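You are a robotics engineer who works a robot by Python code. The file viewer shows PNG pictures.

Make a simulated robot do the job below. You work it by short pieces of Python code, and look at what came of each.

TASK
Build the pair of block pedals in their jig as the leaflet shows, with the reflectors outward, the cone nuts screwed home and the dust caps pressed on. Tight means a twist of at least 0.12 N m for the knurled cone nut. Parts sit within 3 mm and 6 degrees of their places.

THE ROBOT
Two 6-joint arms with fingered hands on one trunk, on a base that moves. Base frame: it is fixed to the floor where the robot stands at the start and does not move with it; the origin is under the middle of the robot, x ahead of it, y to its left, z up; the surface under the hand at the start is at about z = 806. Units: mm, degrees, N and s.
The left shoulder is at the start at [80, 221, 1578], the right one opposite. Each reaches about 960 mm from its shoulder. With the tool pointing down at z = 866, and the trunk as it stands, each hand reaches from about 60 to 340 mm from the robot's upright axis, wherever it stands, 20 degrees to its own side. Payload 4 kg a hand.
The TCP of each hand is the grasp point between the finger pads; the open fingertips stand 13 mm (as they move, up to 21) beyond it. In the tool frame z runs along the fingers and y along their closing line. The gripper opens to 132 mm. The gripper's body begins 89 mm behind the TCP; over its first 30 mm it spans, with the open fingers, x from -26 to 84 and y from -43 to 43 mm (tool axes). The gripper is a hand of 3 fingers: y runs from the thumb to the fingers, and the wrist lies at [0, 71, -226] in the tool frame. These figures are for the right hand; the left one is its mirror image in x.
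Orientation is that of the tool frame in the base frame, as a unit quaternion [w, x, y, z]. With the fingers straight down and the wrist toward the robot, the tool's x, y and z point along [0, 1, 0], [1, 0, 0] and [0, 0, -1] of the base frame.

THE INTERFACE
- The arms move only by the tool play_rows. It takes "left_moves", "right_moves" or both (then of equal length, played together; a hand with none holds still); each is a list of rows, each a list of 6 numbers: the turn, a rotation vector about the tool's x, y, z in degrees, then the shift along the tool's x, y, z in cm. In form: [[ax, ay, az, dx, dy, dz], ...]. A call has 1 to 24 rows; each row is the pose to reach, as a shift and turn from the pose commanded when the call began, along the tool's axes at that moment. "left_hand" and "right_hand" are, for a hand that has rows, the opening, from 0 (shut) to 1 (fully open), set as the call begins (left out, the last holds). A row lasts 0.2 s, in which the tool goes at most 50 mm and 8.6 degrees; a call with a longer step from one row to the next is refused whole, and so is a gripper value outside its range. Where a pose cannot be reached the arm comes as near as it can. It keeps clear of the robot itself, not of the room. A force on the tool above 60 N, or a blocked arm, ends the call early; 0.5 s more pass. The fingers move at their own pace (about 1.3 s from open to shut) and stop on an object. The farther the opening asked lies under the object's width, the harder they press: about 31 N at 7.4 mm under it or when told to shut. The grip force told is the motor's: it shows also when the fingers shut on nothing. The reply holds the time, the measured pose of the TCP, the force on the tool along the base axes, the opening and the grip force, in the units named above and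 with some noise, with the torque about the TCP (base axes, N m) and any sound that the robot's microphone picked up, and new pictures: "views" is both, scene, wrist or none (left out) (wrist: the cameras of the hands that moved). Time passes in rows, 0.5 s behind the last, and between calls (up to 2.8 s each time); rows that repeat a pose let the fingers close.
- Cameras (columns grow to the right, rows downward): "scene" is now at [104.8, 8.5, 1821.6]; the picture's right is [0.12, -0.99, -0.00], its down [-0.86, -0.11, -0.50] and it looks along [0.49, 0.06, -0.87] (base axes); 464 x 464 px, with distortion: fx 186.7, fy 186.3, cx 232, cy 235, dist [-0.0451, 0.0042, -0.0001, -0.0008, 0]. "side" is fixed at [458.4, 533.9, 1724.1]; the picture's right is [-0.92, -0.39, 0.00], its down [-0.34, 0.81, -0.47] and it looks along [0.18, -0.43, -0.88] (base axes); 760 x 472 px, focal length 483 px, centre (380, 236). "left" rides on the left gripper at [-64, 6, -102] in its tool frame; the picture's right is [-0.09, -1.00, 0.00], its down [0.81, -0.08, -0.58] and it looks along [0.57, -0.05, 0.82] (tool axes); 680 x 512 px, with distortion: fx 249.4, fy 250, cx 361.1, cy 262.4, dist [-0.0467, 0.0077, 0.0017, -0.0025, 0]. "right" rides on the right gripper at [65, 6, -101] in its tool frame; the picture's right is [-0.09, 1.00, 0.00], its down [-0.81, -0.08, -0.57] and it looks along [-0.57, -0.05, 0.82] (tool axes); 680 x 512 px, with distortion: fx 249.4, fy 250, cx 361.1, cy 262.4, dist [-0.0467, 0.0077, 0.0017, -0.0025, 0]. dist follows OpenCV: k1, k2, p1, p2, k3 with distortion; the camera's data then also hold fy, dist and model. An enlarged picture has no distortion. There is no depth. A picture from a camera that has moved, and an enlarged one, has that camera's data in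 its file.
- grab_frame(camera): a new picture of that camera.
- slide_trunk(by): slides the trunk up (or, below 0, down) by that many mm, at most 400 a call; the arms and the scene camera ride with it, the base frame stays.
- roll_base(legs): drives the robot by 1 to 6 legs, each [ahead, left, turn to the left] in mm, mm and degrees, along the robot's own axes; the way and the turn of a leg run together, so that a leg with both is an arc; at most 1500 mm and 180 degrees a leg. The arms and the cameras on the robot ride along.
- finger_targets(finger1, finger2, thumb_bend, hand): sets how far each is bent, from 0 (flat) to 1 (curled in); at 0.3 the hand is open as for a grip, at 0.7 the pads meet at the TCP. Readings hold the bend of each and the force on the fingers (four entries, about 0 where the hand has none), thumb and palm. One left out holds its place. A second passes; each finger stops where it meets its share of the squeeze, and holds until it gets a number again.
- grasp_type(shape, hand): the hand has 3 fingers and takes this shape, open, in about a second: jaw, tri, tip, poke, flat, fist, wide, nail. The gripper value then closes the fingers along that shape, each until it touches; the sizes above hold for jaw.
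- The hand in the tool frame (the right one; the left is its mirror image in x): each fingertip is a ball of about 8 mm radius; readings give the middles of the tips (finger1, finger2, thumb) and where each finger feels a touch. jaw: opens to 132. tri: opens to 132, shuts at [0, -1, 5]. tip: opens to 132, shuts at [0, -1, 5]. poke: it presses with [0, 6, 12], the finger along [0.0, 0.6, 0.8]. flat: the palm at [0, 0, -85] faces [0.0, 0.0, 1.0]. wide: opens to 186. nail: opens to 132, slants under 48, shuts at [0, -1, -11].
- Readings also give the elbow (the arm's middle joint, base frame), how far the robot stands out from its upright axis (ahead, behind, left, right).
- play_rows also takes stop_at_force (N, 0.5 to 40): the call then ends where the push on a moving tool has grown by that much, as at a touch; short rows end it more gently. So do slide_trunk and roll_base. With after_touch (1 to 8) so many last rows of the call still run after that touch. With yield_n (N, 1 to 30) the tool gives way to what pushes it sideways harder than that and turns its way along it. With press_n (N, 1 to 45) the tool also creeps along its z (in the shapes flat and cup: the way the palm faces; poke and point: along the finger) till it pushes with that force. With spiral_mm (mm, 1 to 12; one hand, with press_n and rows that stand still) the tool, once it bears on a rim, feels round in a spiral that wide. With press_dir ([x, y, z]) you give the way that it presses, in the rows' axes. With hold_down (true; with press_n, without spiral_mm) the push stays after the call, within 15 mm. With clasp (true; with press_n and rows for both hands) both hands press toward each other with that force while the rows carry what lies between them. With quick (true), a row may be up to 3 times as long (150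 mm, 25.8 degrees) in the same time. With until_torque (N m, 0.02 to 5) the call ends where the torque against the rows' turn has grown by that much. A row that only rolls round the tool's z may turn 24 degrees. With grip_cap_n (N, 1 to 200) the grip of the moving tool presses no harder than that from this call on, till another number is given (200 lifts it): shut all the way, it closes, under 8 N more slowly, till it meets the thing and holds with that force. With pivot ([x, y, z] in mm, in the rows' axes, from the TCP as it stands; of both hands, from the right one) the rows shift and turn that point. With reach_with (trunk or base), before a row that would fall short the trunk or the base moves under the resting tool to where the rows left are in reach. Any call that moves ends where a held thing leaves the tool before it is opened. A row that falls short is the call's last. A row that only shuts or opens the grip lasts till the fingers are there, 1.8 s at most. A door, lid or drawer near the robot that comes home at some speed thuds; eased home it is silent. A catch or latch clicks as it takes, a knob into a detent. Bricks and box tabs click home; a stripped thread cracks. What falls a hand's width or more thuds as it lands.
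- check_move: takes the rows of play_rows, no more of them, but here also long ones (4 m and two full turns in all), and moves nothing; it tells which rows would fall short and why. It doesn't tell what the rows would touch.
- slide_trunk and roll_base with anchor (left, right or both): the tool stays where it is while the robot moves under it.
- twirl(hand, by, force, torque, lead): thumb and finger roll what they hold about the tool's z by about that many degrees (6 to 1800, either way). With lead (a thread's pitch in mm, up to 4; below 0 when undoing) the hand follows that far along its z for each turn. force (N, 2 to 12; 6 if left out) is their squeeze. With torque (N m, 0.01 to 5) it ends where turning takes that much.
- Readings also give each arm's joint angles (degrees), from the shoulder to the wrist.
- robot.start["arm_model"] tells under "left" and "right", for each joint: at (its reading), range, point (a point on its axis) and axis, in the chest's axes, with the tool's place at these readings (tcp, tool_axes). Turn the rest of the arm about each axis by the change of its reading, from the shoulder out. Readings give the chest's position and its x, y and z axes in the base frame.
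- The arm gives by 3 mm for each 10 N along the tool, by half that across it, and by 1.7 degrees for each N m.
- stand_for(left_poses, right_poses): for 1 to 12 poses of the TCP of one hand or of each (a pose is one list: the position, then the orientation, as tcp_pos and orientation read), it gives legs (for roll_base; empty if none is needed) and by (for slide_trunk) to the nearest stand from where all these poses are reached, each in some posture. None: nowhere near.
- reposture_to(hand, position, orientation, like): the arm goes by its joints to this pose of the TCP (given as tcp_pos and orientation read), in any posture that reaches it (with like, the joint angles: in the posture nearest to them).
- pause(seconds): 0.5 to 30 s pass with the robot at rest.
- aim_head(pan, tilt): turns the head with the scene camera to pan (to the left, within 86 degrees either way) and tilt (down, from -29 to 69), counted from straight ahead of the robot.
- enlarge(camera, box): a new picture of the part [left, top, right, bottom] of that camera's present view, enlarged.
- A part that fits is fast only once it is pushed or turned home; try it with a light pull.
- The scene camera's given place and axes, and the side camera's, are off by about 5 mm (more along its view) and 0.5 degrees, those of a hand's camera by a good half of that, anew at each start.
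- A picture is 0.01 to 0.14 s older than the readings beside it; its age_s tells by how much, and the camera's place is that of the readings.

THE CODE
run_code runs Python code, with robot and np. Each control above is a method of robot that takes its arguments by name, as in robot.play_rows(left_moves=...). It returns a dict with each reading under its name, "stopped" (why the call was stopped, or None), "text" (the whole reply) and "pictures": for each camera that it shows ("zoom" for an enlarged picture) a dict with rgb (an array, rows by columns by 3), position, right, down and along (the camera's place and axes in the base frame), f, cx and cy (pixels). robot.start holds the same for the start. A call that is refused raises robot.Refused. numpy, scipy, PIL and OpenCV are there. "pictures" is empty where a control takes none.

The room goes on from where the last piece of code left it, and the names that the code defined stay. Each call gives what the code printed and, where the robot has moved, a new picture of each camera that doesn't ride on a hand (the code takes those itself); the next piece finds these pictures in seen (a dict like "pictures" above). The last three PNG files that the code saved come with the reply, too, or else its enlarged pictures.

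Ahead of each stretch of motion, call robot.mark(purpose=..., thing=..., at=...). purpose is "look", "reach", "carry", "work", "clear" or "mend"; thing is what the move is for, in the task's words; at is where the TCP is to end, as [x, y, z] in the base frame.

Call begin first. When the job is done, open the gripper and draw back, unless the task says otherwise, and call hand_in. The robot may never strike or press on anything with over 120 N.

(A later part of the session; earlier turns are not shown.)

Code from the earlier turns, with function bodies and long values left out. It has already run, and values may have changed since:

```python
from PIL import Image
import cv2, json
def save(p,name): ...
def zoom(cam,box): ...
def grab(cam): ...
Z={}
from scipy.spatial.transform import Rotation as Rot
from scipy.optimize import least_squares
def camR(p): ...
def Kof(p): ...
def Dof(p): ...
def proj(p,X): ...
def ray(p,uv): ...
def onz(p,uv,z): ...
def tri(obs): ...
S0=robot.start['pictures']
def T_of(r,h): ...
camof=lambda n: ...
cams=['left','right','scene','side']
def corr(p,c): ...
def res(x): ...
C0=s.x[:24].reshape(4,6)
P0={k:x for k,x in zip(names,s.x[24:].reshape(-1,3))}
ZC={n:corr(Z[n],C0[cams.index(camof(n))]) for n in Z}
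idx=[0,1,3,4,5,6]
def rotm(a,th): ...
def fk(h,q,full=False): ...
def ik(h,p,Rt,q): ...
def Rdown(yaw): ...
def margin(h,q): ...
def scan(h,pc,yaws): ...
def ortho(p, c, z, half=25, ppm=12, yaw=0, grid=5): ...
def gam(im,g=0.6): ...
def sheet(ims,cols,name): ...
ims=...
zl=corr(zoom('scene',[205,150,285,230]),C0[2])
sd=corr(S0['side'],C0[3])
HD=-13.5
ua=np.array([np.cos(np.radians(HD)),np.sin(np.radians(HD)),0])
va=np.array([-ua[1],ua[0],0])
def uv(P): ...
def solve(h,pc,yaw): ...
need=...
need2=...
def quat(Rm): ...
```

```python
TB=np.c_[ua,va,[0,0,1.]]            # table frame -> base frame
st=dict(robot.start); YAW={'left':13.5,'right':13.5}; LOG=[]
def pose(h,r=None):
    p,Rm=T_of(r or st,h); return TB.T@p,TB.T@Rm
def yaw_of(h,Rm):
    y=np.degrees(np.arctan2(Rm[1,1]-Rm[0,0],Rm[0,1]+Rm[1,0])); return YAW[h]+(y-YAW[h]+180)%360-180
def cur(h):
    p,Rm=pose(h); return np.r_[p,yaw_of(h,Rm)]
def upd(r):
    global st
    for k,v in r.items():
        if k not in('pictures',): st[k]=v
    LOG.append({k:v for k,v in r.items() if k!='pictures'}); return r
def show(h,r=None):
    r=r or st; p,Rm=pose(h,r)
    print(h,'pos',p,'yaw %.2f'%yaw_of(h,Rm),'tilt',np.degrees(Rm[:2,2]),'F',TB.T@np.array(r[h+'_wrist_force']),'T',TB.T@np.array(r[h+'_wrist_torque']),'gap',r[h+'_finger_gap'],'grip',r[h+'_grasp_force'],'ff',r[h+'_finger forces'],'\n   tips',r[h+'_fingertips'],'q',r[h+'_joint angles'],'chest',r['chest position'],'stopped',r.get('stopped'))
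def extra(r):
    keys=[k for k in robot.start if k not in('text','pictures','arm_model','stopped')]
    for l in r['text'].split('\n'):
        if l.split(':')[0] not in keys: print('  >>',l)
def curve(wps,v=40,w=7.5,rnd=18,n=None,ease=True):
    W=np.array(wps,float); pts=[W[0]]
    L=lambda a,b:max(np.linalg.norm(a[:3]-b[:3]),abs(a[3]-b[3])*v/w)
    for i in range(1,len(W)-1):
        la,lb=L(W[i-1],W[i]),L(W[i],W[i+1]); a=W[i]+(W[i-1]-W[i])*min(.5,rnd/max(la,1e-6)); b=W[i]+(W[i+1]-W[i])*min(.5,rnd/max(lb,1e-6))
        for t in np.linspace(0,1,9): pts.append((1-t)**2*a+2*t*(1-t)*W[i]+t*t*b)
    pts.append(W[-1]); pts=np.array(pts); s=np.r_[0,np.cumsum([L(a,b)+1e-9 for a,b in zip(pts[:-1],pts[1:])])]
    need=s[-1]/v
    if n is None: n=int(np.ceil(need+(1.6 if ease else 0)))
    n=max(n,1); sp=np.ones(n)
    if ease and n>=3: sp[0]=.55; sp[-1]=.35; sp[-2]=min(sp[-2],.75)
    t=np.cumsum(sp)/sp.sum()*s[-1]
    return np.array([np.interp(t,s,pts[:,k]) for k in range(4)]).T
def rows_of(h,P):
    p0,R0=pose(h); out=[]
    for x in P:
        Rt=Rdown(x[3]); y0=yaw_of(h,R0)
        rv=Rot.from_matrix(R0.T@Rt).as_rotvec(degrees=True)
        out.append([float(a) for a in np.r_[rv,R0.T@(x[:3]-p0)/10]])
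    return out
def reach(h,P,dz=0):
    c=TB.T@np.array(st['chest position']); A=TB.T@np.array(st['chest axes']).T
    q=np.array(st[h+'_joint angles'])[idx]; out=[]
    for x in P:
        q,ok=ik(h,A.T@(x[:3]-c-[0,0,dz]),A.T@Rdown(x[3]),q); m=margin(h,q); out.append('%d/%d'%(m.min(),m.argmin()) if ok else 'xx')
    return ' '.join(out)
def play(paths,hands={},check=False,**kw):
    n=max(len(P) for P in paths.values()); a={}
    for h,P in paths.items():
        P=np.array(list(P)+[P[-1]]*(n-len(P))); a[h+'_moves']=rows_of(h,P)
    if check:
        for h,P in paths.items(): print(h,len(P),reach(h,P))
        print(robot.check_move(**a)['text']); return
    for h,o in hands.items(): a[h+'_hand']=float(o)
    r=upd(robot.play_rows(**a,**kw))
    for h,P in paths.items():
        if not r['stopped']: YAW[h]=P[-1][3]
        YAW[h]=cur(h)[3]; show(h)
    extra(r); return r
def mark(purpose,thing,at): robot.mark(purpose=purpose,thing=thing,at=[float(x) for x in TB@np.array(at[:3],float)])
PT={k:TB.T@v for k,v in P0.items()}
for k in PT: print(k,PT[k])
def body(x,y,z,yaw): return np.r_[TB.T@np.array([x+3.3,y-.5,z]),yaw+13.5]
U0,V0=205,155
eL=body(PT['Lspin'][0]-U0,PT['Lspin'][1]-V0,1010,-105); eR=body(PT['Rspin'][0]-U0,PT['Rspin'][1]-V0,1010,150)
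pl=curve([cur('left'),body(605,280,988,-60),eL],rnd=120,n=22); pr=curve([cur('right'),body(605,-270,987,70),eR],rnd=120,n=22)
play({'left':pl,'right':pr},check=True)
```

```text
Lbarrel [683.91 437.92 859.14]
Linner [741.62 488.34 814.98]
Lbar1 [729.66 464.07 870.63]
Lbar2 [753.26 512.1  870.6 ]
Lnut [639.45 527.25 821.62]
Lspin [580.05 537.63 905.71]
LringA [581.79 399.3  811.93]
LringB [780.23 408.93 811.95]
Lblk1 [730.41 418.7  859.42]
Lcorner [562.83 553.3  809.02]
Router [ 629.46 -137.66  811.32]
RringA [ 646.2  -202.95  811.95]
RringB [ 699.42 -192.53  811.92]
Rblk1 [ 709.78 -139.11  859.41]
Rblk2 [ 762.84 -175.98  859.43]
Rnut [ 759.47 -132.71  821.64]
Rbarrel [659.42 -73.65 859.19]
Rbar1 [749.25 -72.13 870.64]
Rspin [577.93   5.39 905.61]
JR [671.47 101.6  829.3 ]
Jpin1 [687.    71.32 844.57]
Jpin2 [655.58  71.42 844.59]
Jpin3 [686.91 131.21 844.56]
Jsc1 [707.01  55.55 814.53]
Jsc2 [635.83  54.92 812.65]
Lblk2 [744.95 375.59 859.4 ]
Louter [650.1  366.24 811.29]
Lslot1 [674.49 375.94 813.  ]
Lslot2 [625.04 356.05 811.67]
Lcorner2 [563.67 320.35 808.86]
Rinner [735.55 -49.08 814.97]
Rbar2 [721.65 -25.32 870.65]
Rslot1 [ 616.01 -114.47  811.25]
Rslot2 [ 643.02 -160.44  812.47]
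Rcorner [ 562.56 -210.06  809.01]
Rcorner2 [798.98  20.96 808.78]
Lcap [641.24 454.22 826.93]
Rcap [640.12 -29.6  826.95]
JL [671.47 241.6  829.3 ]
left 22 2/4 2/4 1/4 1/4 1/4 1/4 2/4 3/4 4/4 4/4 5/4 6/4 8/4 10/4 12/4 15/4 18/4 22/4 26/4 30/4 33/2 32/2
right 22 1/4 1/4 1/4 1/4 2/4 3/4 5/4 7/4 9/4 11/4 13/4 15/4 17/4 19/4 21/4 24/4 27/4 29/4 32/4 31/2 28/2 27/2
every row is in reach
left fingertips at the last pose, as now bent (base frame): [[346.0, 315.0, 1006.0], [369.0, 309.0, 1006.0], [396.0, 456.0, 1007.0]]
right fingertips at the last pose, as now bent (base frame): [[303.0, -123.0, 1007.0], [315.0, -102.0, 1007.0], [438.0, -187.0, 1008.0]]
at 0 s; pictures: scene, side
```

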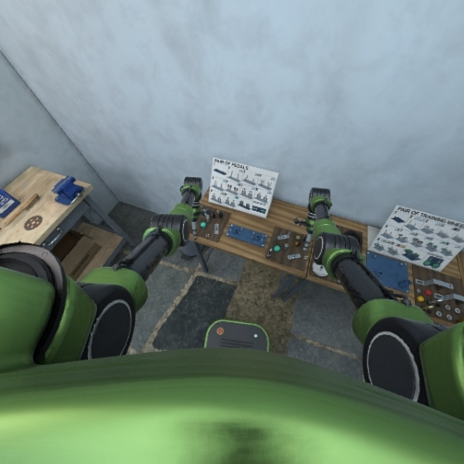

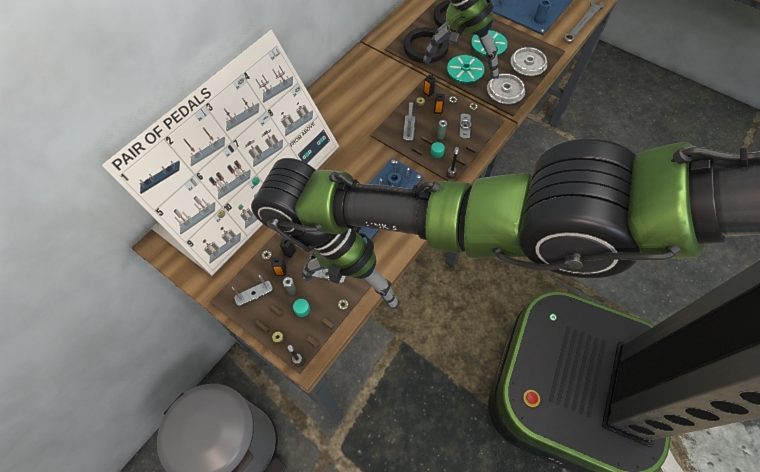

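```python
mark('reach','spindles',PT['Lspin']+[0,0,55])
for h in('left','right'):
    r=upd(robot.grasp_type(shape='tip',hand=h)); show(h); extra(r)
pl=curve([cur('left'),body(605,280,988,-60),eL],rnd=120,n=22); pr=curve([cur('right'),body(605,-270,987,70),eR],rnd=120,n=22)
r=play({'left':pl,'right':pr},hands={'left':.25,'right':.25})
print(eL,eR)
save(grab('left'),'a.png'); save(grab('right'),'b.png')
```

```text
left pos [542.43 409.34 985.9 ] yaw 13.50 tilt [-0.26  0.02] F [-0.46 -0.21 -0.5 ] T [0.01 0.03 0.  ] gap 131.8 grip 0.0 ff [0.1, 0.1, 0.1, 0.0, 0.0, 0.1] 
   tips [[-12.2, 74.0, 4.9], [12.4, 73.7, 5.5], [0.5, -75.2, 4.1]] q [4.9, 45.3, 0.0, 29.3, -3.4, -114.4, -5.1] chest [5.8, 0.1, 1578.3] stopped None
right pos [ 667.73 -134.44  984.7 ] yaw 13.50 tilt [-0.16 -0.04] F [-1.16  0.13  0.2 ] T [ 0.02  0.03 -0.02] gap 131.9 grip 0.0 ff [0.0, 0.1, 0.0, 0.0, 0.1, 0.0] 
   tips [[11.8, 74.1, 4.7], [-12.0, 73.8, 4.9], [0.2, -75.0, 4.4]] q [6.2, 43.2, 0.0, 33.2, -4.4, -116.1, -6.7] chest [5.8, 0.2, 1578.3] stopped None
left pos [ 277.46  462.66 1012.1 ] yaw -91.56 tilt [0.11 0.01] F [0.34 0.29 0.3 ] T [ 0.   -0.01  0.01] gap 34.7 grip 0.1 ff [0.0, 0.0, 0.0, 0.0, 0.0, 0.0] 
   tips [[-12.0, 23.7, 5.3], [12.1, 24.4, 4.1], [0.1, -24.9, 4.4]] q [19.0, -13.2, 0.0, 115.0, -32.8, -78.6, -124.0] chest [0.3, 0.4, 1578.1] stopped None
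right pos [ 397.66  -58.59 1012.4 ] yaw 163.34 tilt [0.08 0.08] F [-1.02  0.37  1.  ] T [0.01 0.   0.02] gap 31.9 grip 0.1 ff [0.0, 0.1, 0.0, 0.1, 0.1, 0.0] 
   tips [[11.2, 24.1, 5.6], [-12.7, 24.0, 5.1], [0.3, -26.1, 3.9]] q [-24.7, -19.7, 0.0, 120.2, -32.6, -77.0, -124.4] chest [0.3, 0.4, 1578.1] stopped None
  >> left joints allow a turn about the tool's z of: [40.0, -50.0]
  >> right joints allow a turn about the tool's z of: [50.0, -30.0]
[ 278.69  459.89 1010.    -91.5 ] [ 400.88  -58.13 1010.    163.5 ]
at 7 s; pictures: scene, side, a.png, b.png
```

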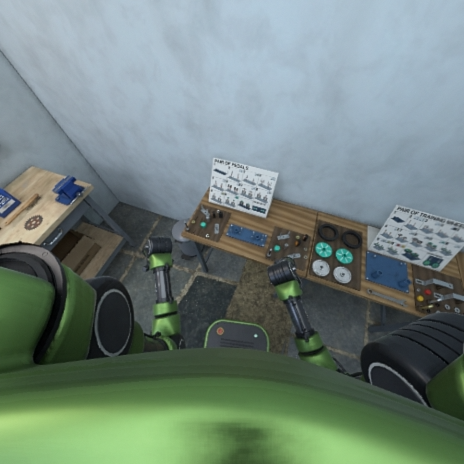

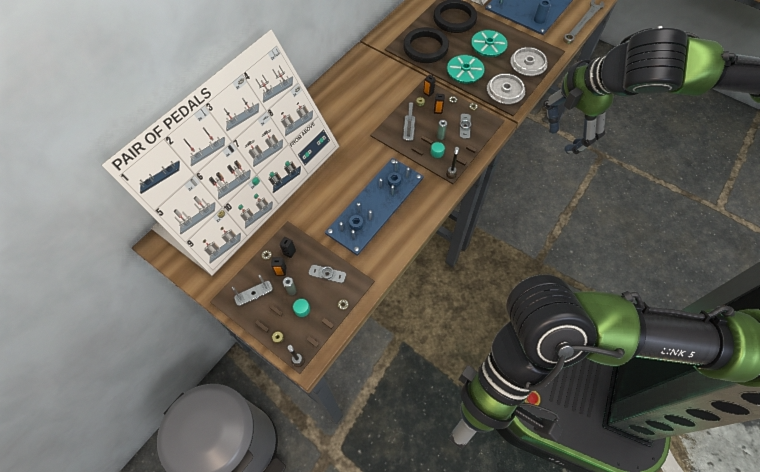

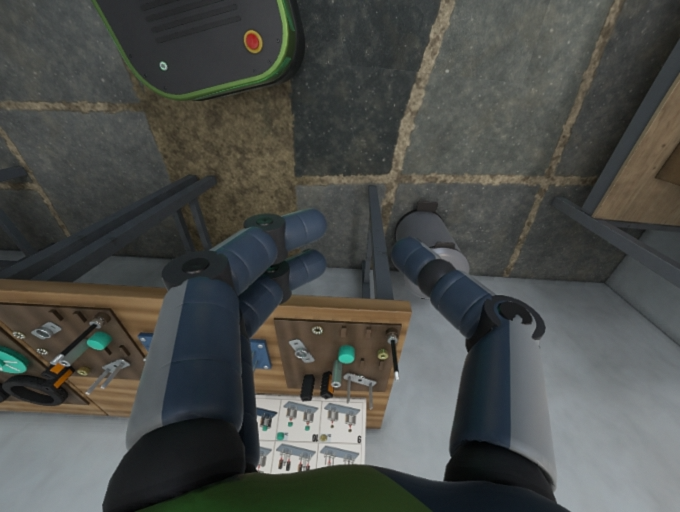

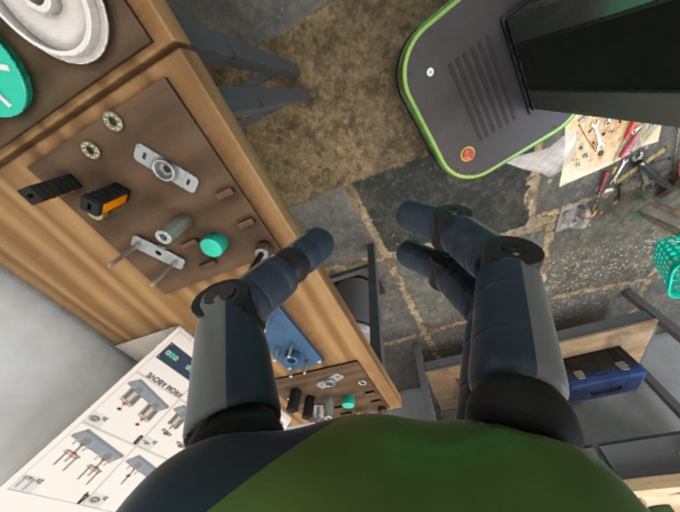

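```python
def toT(p):
    q=dict(p)
    for k in('position','right','down','along'): q[k]=TB.T@np.array(p[k],float)
    return q
CAL={c:C0[i].copy() for i,c in enumerate(cams)}
CAL['right'][2]=-4
def cal(p): return corr(p,CAL[p['cam']])
def G(cam):
    p=toT(grab(cam)); p['cam']=cam; return p
def ZM(cam,X,k=6,full=None):
    f=full or G(cam); c=proj(cal(f),X)[0]; H,W=f['rgb'].shape[:2]; w,h=W/k,H/k
    x=float(np.clip(c[0]-w/2,0,W-w)); y=float(np.clip(c[1]-h/2,0,H-h))
    p=toT(zoom(cam,[x,y,x+w,y+h])); p['cam']=cam; return p
for n in Z: Z[n]['T']=dict(toT(Z[n]),cam=camof(n))
V1={}
for cam in('left','right','side'):
    f=G(cam); H,W=f['rgb'].shape[:2]
    for k in['LringA','LringB','Lbarrel','Lnut','Louter','Linner','Lspin','RringA','RringB','Rbarrel','Rnut','Router','Rinner','Rspin','JL','JR','Lblk1','Lblk2','Rblk1','Rblk2']:
        c=proj(cal(f),PT[k])[0]
        if 10<c[0]<W-10 and 10<c[1]<H-10: V1[cam,k]=ZM(cam,PT[k],full=f)
print(len(V1))
save(zoom('side',[195,135,335,240]),'a.png')
sheet([V1['side','JL']['rgb'],V1['side','JR']['rgb']],1,'b.png')
def rgb(p): return np.asarray(p['rgb']).astype(np.uint8)
print([V1['right',k]['position'] for k in('RringA','RringB','Rbarrel','Rnut','Router')],[V1['right',k]['along']*100 for k in('RringA','RringB','Rbarrel','Rnut','Router')])
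save(zoom('side',[535,70,640,165]),'c.png')
```

```text
60
[array([ 372.67, -119.4 , 1113.1 ]), array([ 372.67, -119.4 , 1113.1 ]), array([ 372.67, -119.4 , 1113.1 ]), array([ 372.67, -119.4 , 1113.1 ]), array([ 372.67, -119.4 , 1113.1 ])] [array([ 21.52,  53.56, -81.67]), array([ 21.52,  53.56, -81.67]), array([ 21.52,  53.56, -81.67]), array([ 21.52,  53.56, -81.67]), array([ 21.52,  53.56, -81.67])]
at 7 s; pictures: a.png, b.png, c.png
```

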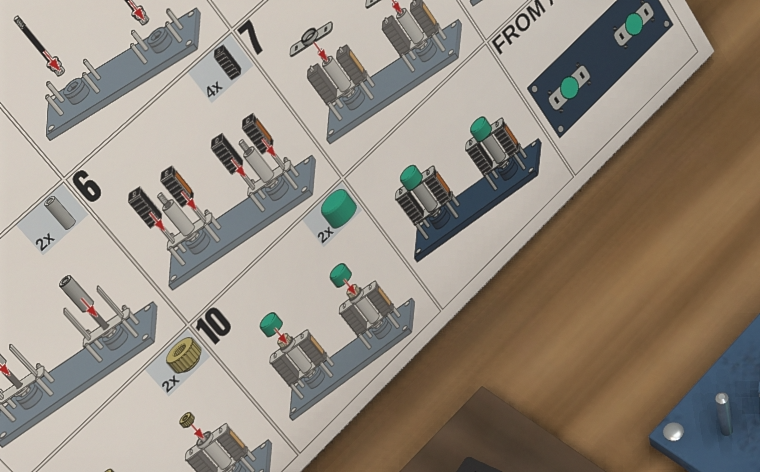

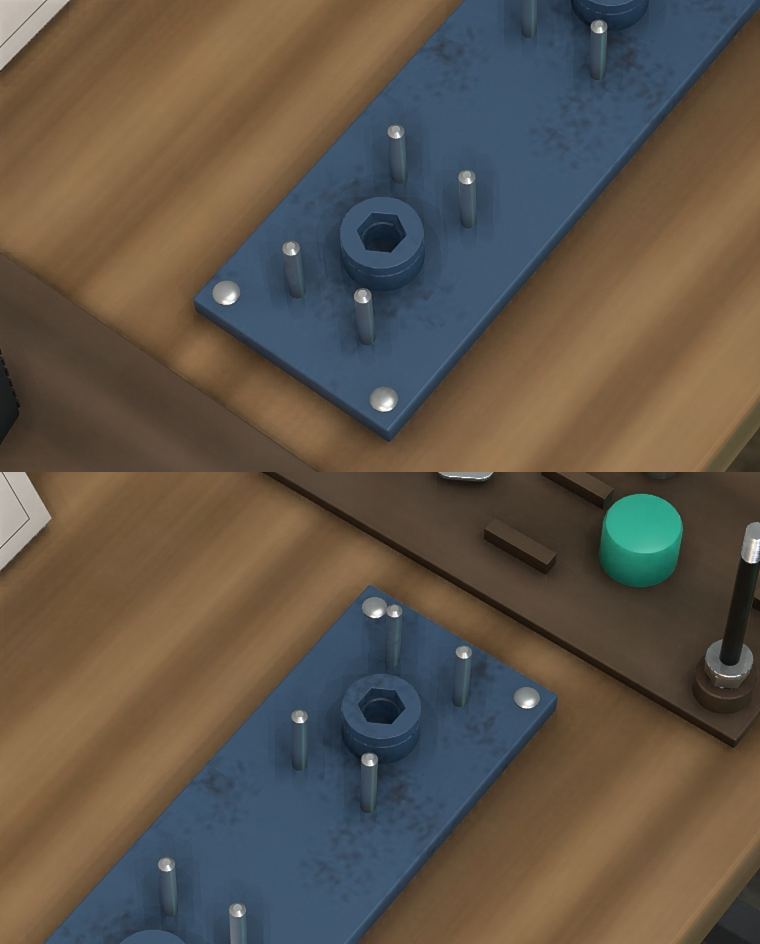

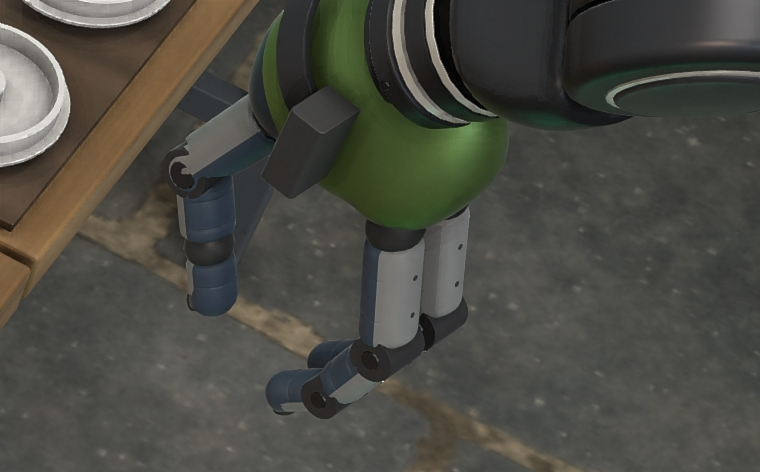

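```python
def warp_plane(p,O,ex,ey,hx,hy,ppm=5,grid=10):
    nx,ny=int(2*hx*ppm),int(2*hy*ppm); gx=(np.arange(nx)-(nx-1)/2)/ppm; gy=(np.arange(ny)-(ny-1)/2)/ppm
    X=(np.array(O)[None,None]+gx[None,:,None]*ex+gy[:,None,None]*ey).reshape(-1,3)
    cc=(X-p['position'])@camR(p).T; x=cc[:,0]/cc[:,2]; y=cc[:,1]/cc[:,2]; D=Dof(p); r2=x*x+y*y; k=1+D[0]*r2+D[1]*r2*r2
    xd=x*k+2*D[2]*x*y+D[3]*(r2+2*x*x); yd=y*k+D[2]*(r2+2*y*y)+2*D[3]*x*y; K=Kof(p)
    im=cv2.remap(rgb(p),(xd*K[0,0]+K[0,2]).reshape(ny,nx).astype(np.float32),(yd*K[1,1]+K[1,2]).reshape(ny,nx).astype(np.float32),cv2.INTER_CUBIC)
    if grid:
        ov=im.copy()
        for t in np.arange(-(hx//grid)*grid,hx+.1,grid):
            i=int(round((nx-1)/2+t*ppm)); cv2.line(ov,(i,0),(i,ny),(255,0,0) if abs(t)<1e-6 else (0,255,255),1)
        for t in np.arange(-(hy//grid)*grid,hy+.1,grid):
            i=int(round((ny-1)/2+t*ppm)); cv2.line(ov,(0,i),(nx,i),(255,0,0) if abs(t)<1e-6 else (0,255,255),1)
        im=cv2.addWeighted(ov,0.35,im,0.65,0)
    return im
def fingerview(h,name):
    f=G(h); p,Rm=pose(h); s=1 if h=='right' else -1
    ims=[gam(warp_plane(f,p+Rm@np.array([s*x,0,-30]),Rm[:,1],Rm[:,2],80,55)) for x in(21,0)]
    sheet(ims,1,name)
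fingerview('right','a.png')
for h in('left','right'):
    f=G(h);p,Rm=pose(h); print(Rm.T@(f['position']-p),(camR(f)@Rm).round(4).tolist())
```

```text
[ -63.09    6.85 -100.03] [[-0.0932, -0.9956, 0.0013], [0.8145, -0.077, -0.575], [0.5726, -0.0526, 0.8181]]
[  65.25    6.41 -100.82] [[-0.0919, 0.9958, -0.0013], [-0.8142, -0.0759, -0.5757], [-0.5733, -0.0518, 0.8177]]
at 7 s; pictures: a.png
```

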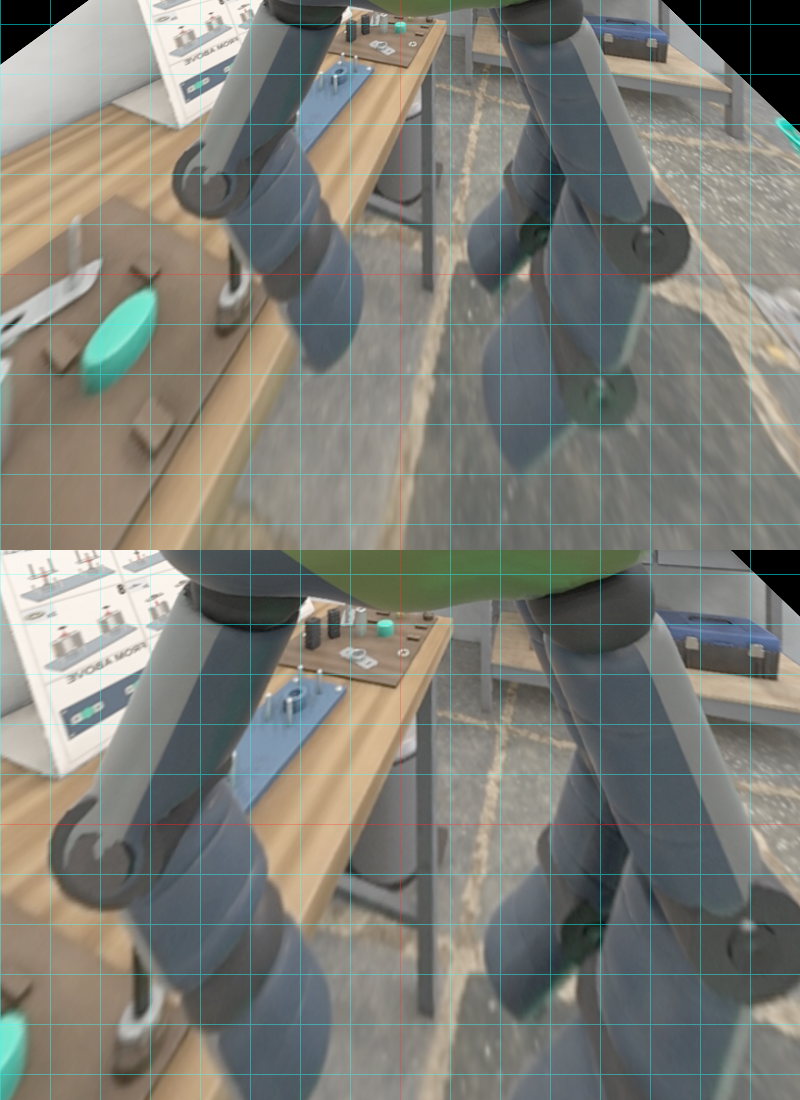

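```python
mark('reach','spindles',PT['Lspin']+[0,0,55])
r=upd(robot.roll_base(legs=[[219,130,-13.3]])); extra(r)
print(r['robot x, y, heading'],uv(np.array(r['robot x, y, heading'])))
for h in('left','right'): YAW[h]=cur(h)[3]; show(h)
def shoot(cam,keys,store):
    f=G(cam); H,W=f['rgb'].shape[:2]; store[cam,'full']=f
    for k in keys:
        if np.dot(PT[k]-f['position'],f['along'])<20: continue
        c=proj(cal(f),PT[k])[0]
        if 10<c[0]<W-10 and 10<c[1]<H-10: store[cam,k]=ZM(cam,PT[k],full=f)
ALL=['LringA','LringB','Lbarrel','Lnut','Louter','Linner','Lspin','RringA','RringB','Rbarrel','Rnut','Router','Rinner','Rspin','JL','JR','Lblk1','Lblk2','Rblk1','Rblk2']
V2={}
for h in('left','right'): shoot(h,ALL,V2)
save(V2['left','full'],'a.png');save(V2['right','full'],'b.png')
```

```text
[234.3, 97.9, -13.9] [204.97 149.89]
left pos [ 588.5   537.84 1009.2 ] yaw -105.32 tilt [ 0.11 -0.12] F [-0.25 -0.26 -1.1 ] T [ 0.02 -0.01  0.02] gap 34.7 grip 0.0 ff [0.0, 0.1, 0.0, 0.0, 0.0, 0.0] 
   tips [[-12.0, 23.7, 5.3], [12.1, 24.4, 4.1], [0.1, -24.9, 4.4]] q [19.0, -13.2, 0.0, 115.0, -32.8, -78.6, -124.0] chest [240.5, 101.7, 1578.3] stopped None
right pos [ 580.18    1.48 1011.  ] yaw 149.55 tilt [-0.07  0.09] F [-0.31  0.85 -1.1 ] T [-0.01 -0.01 -0.01] gap 31.9 grip 0.0 ff [0.0, 0.1, 0.0, 0.0, 0.1, 0.0] 
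   tips [[11.2, 24.1, 5.6], [-12.7, 24.0, 5.1], [0.3, -26.1, 3.9]] q [-24.7, -19.6, 0.0, 120.2, -32.6, -77.0, -124.4] chest [240.5, 101.7, 1578.3] stopped None
at 10 s; pictures: scene, side, a.png, b.png
```

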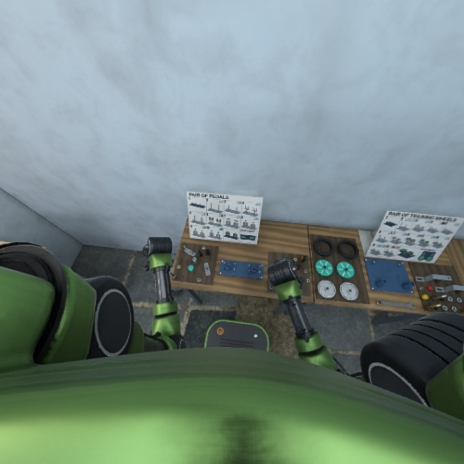

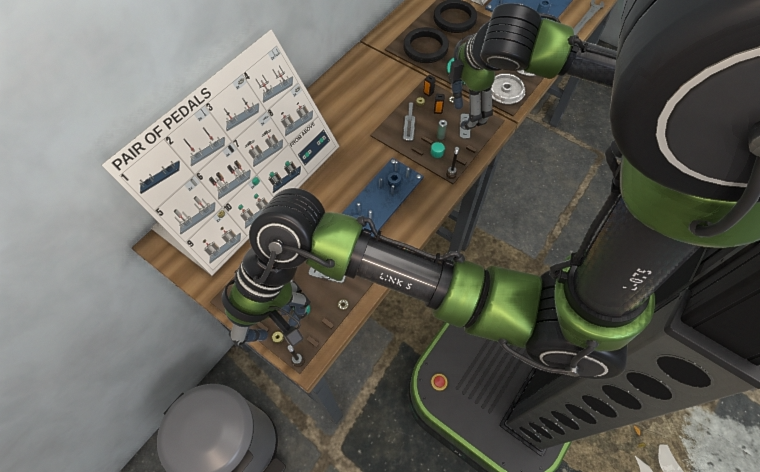

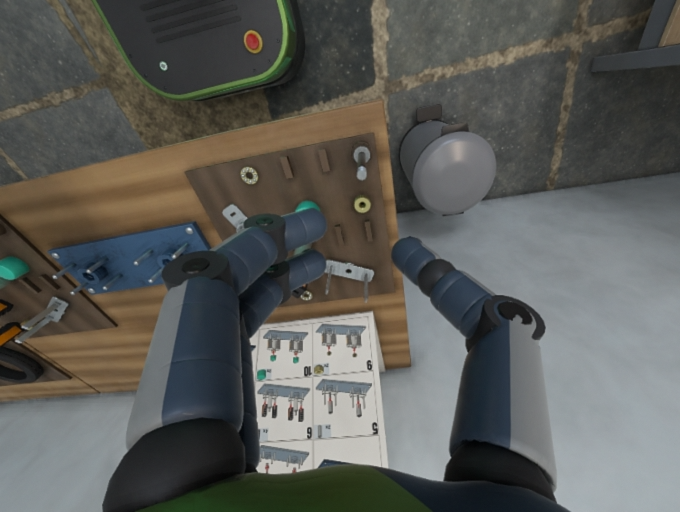

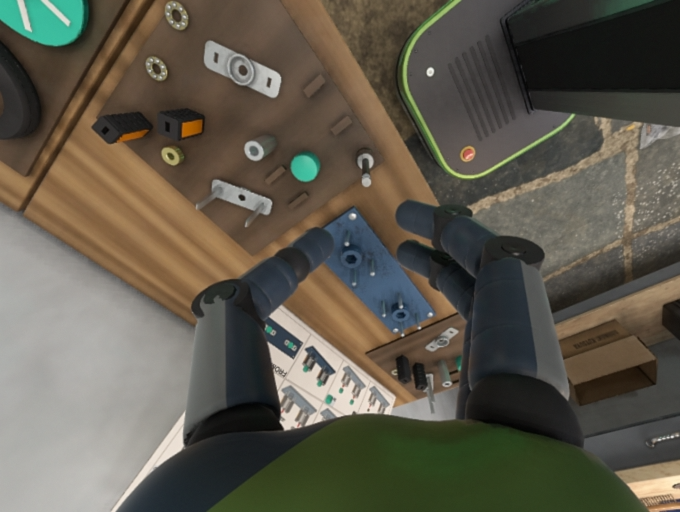

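```python
for h in('left','right'):
    f=V2[h,'full'];p,Rm=pose(h); print(h,f['position'],V1[h,'Rnut']['position'],Rm.T@(f['position']-p))
mark('reach','spindles',PT['Lspin']+[0,0,55])
r=upd(robot.slide_trunk(by=-50)); extra(r)
V3={}
for h in('left','right'):
    show(h); shoot(h,ALL,V3); f=V3[h,'full'];p,Rm=pose(h); print(h,f['position'],Rm.T@(f['position']-p))
    print(Rot.from_matrix(camR(f).T@camR(V2[h,'full'])).as_rotvec(degrees=True))
e=robot.grab_frame(camera='left'); print(e['text'])
sheet([rgb(V3['left','Lspin']),rgb(V3['right','Rspin'])],2,'a.png')
```

```text
left [ 525.48  547.6  1111.6 ] [ 214.01  457.5  1112.  ] [ -63.11    7.39 -102.54]
right [ 540.25  -51.09 1112.  ] [ 372.67 -119.4  1113.1 ] [  65.48    7.97 -101.04]
left pos [588.66 535.93 961.7 ] yaw -105.32 tilt [ 0.23 -0.12] F [-1.16  0.13  0.6 ] T [0.   0.   0.01] gap 34.7 grip 0.0 ff [0.0, 0.0, 0.0, 0.0, 0.1, 0.1] 
   tips [[-12.0, 23.7, 5.3], [12.1, 24.4, 4.1], [0.1, -24.9, 4.4]] q [18.9, -13.1, 0.0, 115.0, -32.8, -78.7, -124.0] chest [237.2, 100.6, 1528.1] stopped None
left [ 524.34  547.22 1063.3 ] [ -64.57    6.19 -101.88]
[ 0.13 -0.04  0.03]
right pos [578.44   1.47 962.1 ] yaw 149.55 tilt [0.09 0.07] F [ 0.61  0.04 -0.2 ] T [-0.02  0.01  0.  ] gap 31.9 grip 0.1 ff [0.0, 0.1, 0.0, 0.0, 0.1, 0.1] 
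   tips [[11.2, 24.1, 5.6], [-12.7, 24.0, 5.1], [0.3, -26.1, 3.9]] q [-24.7, -19.6, 0.0, 120.3, -32.6, -77.1, -124.5] chest [237.2, 100.6, 1528.1] stopped None
right [ 539.62  -51.86 1064.  ] [  65.47    6.36 -102.03]
[ 0.07 -0.03  0.03]
taken
at 11 s; pictures: scene, side, a.png
```

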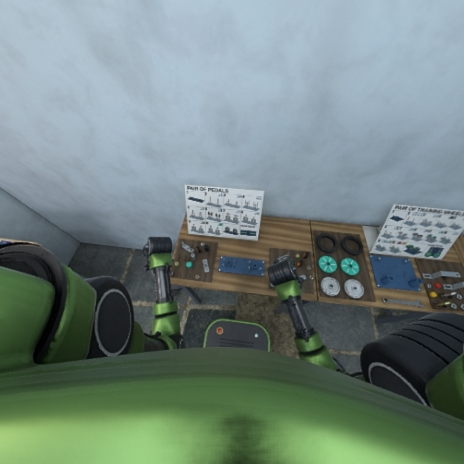

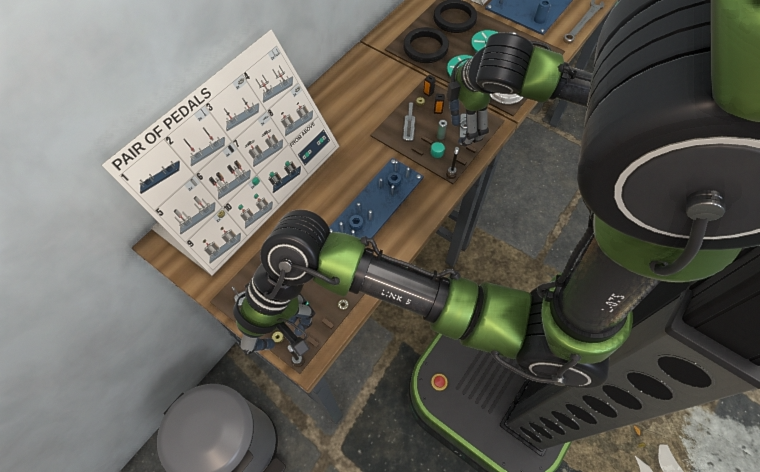

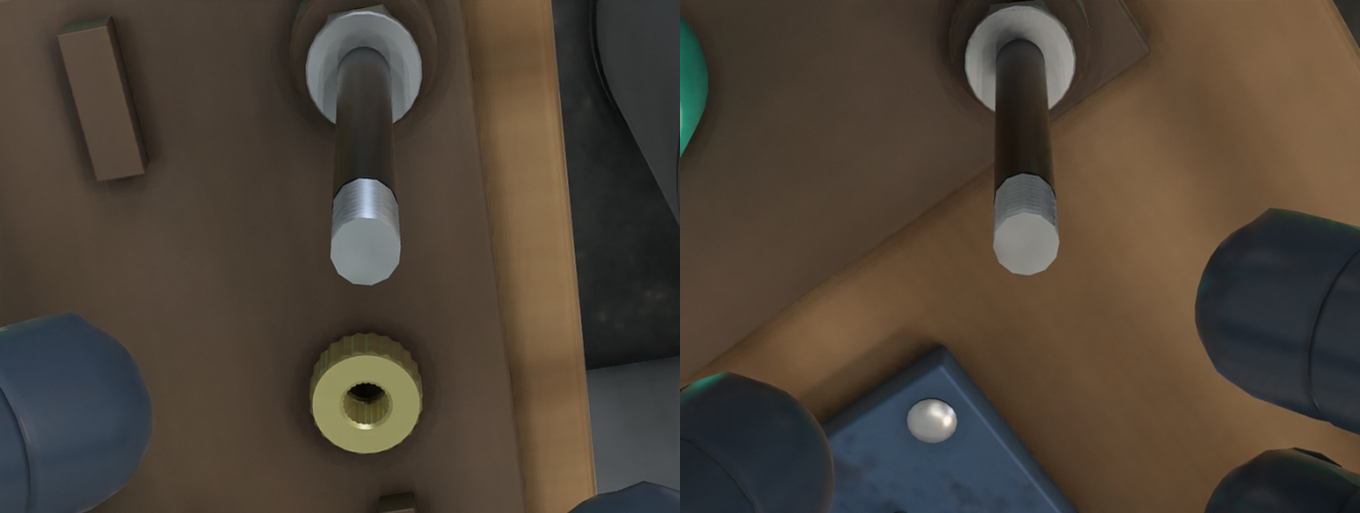

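```python
from scipy import ndimage as ndi
def blob(p,X,kind='dark',half=12,ppm=10,area=(20,80),search=4):
    # centroid of a dark hole / bright disc near X on the plane z=X[2]; returns pixel, point, overlay
    pc=cal(p); im=ortho(pc,X,X[2],half=half,ppm=ppm,grid=0); f=im.astype(float); n=len(im)
    g=ndi.gaussian_filter(f[...,1] if kind!='yellow' else (f[...,0]+f[...,1])/2,1.0)
    yy,xx=np.mgrid[:n,:n]; rr=np.hypot(yy-(n-1)/2,xx-(n-1)/2)/ppm
    t,_=cv2.threshold(np.clip(g[rr<half*.8],0,255).astype(np.uint8),0,255,cv2.THRESH_OTSU)
    m=(g<t) if kind=='dark' else (g>t)
    if kind!='dark': m=ndi.binary_fill_holes(m)
    lab,k=ndi.label(m); best=None
    for i in range(1,k+1):
        mm=lab==i; a=mm.sum()/ppm**2
        if not area[0]<a<area[1] or mm[0].any() or mm[-1].any() or mm[:,0].any() or mm[:,-1].any(): continue
        mm=ndi.binary_fill_holes(mm); c=np.array(ndi.center_of_mass(mm)); d=np.linalg.norm(c-(n-1)/2)/ppm
        if d<search and(best is None or d<best[0]): best=(d,c,mm,a)
    if best is None: return None,None,im
    d,c,mm,a=best; Y=np.array([X[0]-(c[0]-(n-1)/2)/ppm,X[1]-(c[1]-(n-1)/2)/ppm,X[2]])
    ov=im.copy(); ov[mm&~ndi.binary_erosion(mm)]=(255,0,0)
    return proj(pc,Y)[0],Y,ov
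FE={}
for s_ in 'LR':
    FE[s_+'outer']=(s_+'outer','dark',(30,80),9);FE[s_+'inner']=(s_+'inner','dark',(25,80),9)
    FE[s_+'slot1']=(s_+'outer','dark',(8,45),9);FE[s_+'slot2']=(s_+'outer','dark',(8,45),9)
    FE[s_+'ringA']=(s_+'ringA','bright',(250,420),16);FE[s_+'ringB']=(s_+'ringB','bright',(250,420),16)
for k in('Lslot1','Lslot2','Rslot1','Rslot2','Louter','Router'): PT[k][2]=810.2
for k in('LringA','LringB','RringA','RringB'): PT[k][2]=811.3
V0={('left','Louter'):Z['l2']['T'],('left','LringA'):Z['l2']['T'],('left','LringB'):Z['l1']['T'],('left','Linner'):Z['l3']['T'],
('right','Router'):Z['r1']['T'],('right','RringA'):Z['r1']['T'],('right','RringB'):Z['r1']['T'],('right','Rinner'):Z['r2']['T']}
OB=[];ims=[]
for vi,V in enumerate((V0,V1,V2,V3)):
    for cam in('left','right','side'):
        for k,(src,kind,ar,hf) in FE.items():
            if (cam,src) not in V: continue
            p=V[cam,src]; d=PT[k]-p['position']
            if -d[2]/np.linalg.norm(d)<0.6: continue
            px,Y,ov=blob(p,PT[k],kind,half=hf,area=ar,search=5)
            ov=cv2.resize(ov,(110,110),interpolation=cv2.INTER_AREA)
            if px is not None:
                cv2.putText(ov,'%d'%len(OB),(2,12),0,.45,(255,255,0),1); OB.append(dict(k=k,p=p,uv=px,view=(vi,cam))); ims.append(ov)
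sheet(ims,11,'a.png')
for i,o in enumerate(OB): print(i,o['view'],o['k'],(onz(cal(o['p']),o['uv'],PT[o['k']][2])-PT[o['k']])[:2],end='; ')
```

```text
0 (0, 'left') Louter [0.52 0.07]; 1 (0, 'left') Linner [-0.04  0.06]; 2 (0, 'left') Lslot1 [1.23 0.36]; 3 (0, 'left') Lslot2 [0.49 0.26]; 4 (0, 'left') LringA [0.01 0.34]; 5 (0, 'left') LringB [0.79 0.36]; 6 (0, 'right') Router [ 0.88 -2.58]; 7 (0, 'right') Rinner [-1.18 -3.77]; 8 (0, 'right') Rslot1 [ 1.02 -2.82]; 9 (0, 'right') Rslot2 [ 0.66 -2.78]; 10 (0, 'right') RringA [ 0.48 -1.69]; 11 (0, 'right') RringB [-0.22 -1.63]; 12 (1, 'left') LringA [-2.27  2.13]; 13 (1, 'side') Louter [ 0.59 -0.07]; 14 (1, 'side') Linner [-0.1   0.06]; 15 (1, 'side') Lslot1 [1.22 0.14]; 16 (1, 'side') Lslot2 [0.66 0.19]; 17 (1, 'side') LringA [0.32 0.15]; 18 (1, 'side') LringB [0.53 0.09]; 19 (1, 'side') Rslot1 [ 0.24 -1.04]; 20 (1, 'side') Rslot2 [ 0.18 -1.67]; 21 (1, 'side') RringA [ 0.18 -1.  ]; 22 (1, 'side') RringB [-0.03 -0.9 ]; 23 (2, 'left') Linner [-0.2   2.54]; 24 (2, 'left') Lslot2 [0.08 2.68]; 25 (2, 'left') LringA [-0.27  3.13]; 26 (2, 'left') LringB [1.72 2.88]; 27 (2, 'right') Router [-3.75  2.77]; 28 (2, 'right') Rslot1 [-3.53  2.4 ]; 29 (2, 'right') Rslot2 [-4.09  2.8 ]; 30 (3, 'left') Linner [-0.71  3.44]; 31 (3, 'left') Lslot2 [-0.04  3.56]; 32 (3, 'left') LringA [-0.2   3.77]; 33 (3, 'right') Router [-3.43  2.96]; 34 (3, 'right') Rslot1 [-3.2   2.53]; 35 (3, 'right') Rslot2 [-3.79  3.04];
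at 11 s; pictures: a.png
```

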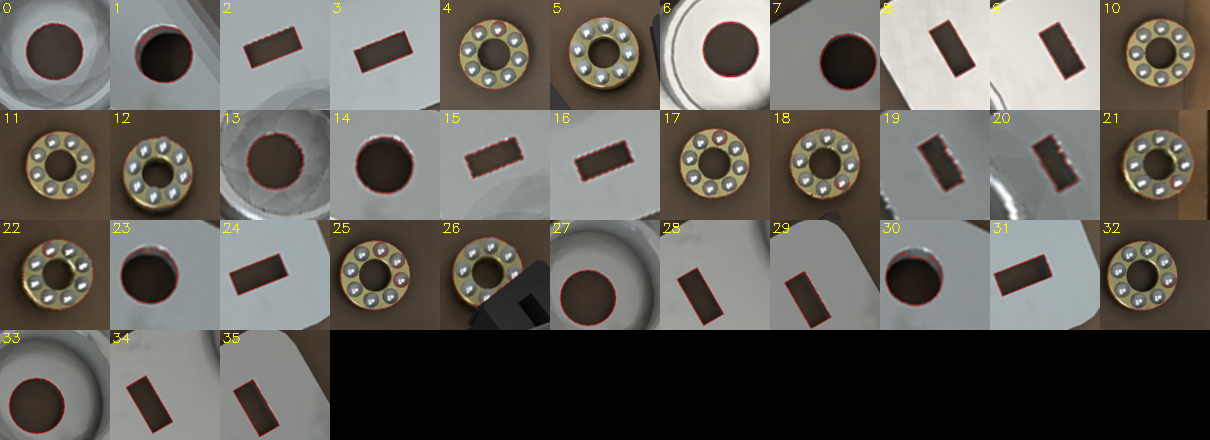

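```python
def circ(p,X,r,search=5,ppm=12,arc=None,tol=.5,half=None,sign=0,fixr=False):
    pc=cal(p); half=half or r+search+2; im=ortho(pc,X,X[2],half=half,ppm=ppm,grid=0); n=len(im); c0=(n-1)/2
    f=np.log(ndi.gaussian_filter(im.astype(float),(1,1,0))+15); gy,gx=np.gradient(f,axis=(0,1))
    bad=ndi.binary_dilation(im.sum(2)==0,iterations=4); gx[bad]=0;gy[bad]=0
    th=np.radians(np.arange(0,360,4.)) if arc is None else np.radians(np.concatenate([np.arange(a,b,3.) for a,b in np.reshape(arc,(-1,2))]))
    dy,dx=-np.cos(th),-np.sin(th)      # th = heading in table frame
    def rg(y,x,dy,dx):
        v=np.stack([ndi.map_coordinates(gy[...,k],[y,x],order=1)*dy+ndi.map_coordinates(gx[...,k],[y,x],order=1)*dx for k in range(3)])
        return np.sqrt((v**2).mean(0)) if sign==0 else np.clip(sign*v.mean(0),0,None)
    s=np.arange(-search,search+.01,.15)*ppm; CY,CX=np.meshgrid(s+c0,s+c0,indexing='ij')
    sc=np.sqrt(rg(CY[...,None]+r*ppm*dy,CX[...,None]+r*ppm*dx,dy,dx)).mean(2); i=np.unravel_index(sc.argmax(),sc.shape); c=np.array([CY[i],CX[i]]); rr=r*ppm
    for it in range(2):
        t=rr+np.arange(-tol,tol+.001,.02)*ppm
        v=rg(c[0]+t[None]*dy[:,None],c[1]+t[None]*dx[:,None],dy[:,None],dx[:,None]); j=v.argmax(1); w=v.max(1); w=np.sqrt(np.clip(w/np.percentile(w,60),0,1))*((j>0)&(j<len(t)-1))
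        E=np.c_[c[0]+t[j]*dy,c[1]+t[j]*dx]
        so=least_squares(lambda x:np.r_[w*(np.hypot(E[:,0]-x[0],E[:,1]-x[1])-x[2]),(x[2]-r*ppm)*(30 if fixr else .05)],np.r_[c,rr],loss='cauchy',f_scale=.07*ppm); c=so.x[:2]; rr=so.x[2]
    Y=np.array([X[0]-(c[0]-c0)/ppm,X[1]-(c[1]-c0)/ppm,X[2]]); ov=gam(im,.75)
    for e,ww in zip(E,w):
        if ww>0: cv2.circle(ov,(int(round(e[1])),int(round(e[0]))),1,(255,0,0) if abs(np.hypot(*(e-c))-rr)<.15*ppm else (0,0,255),-1)
    cv2.drawMarker(ov,(int(round(c[1])),int(round(c[0]))),(255,0,0),0,10)
    return dict(uv=proj(pc,Y)[0],X=Y,r=rr/ppm,ov=ov,p=p)
V0.update({('left','Lspin'):Z['l4']['T'],('left','Lnut'):Z['l4']['T'],('left','Lbarrel'):Z['l3']['T'],('right','Rnut'):Z['r1']['T'],('right','Rbarrel'):Z['r2']['T']})
CF={'Lspin':3.9,'Rspin':3.9,'Lnut':9.9,'Rnut':9.9,'Lbarrel':8.6,'Rbarrel':8.6,'JL':14.8,'JR':14.8}
OC=[];ims=[]
for vi,V in enumerate((V0,V1,V2,V3)):
    for cam in('left','right','side'):
        for k,rad in CF.items():
            if (cam,k) not in V: continue
            p=V[cam,k]; d=PT[k]-p['position']
            if -d[2]/np.linalg.norm(d)<0.55: continue
            o=circ(p,PT[k],rad,search=6); o.update(k=k,view=(vi,cam)); ov=cv2.resize(o['ov'],(190,190),interpolation=cv2.INTER_AREA)
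            cv2.putText(ov,'%d %s %.2f'%(len(OC),k,o['r']),(2,12),0,.45,(255,255,0),1); OC.append(o); ims.append(ov)
sheet(ims,7,'a.png')
```

```text
at 11 s; pictures: a.png
```

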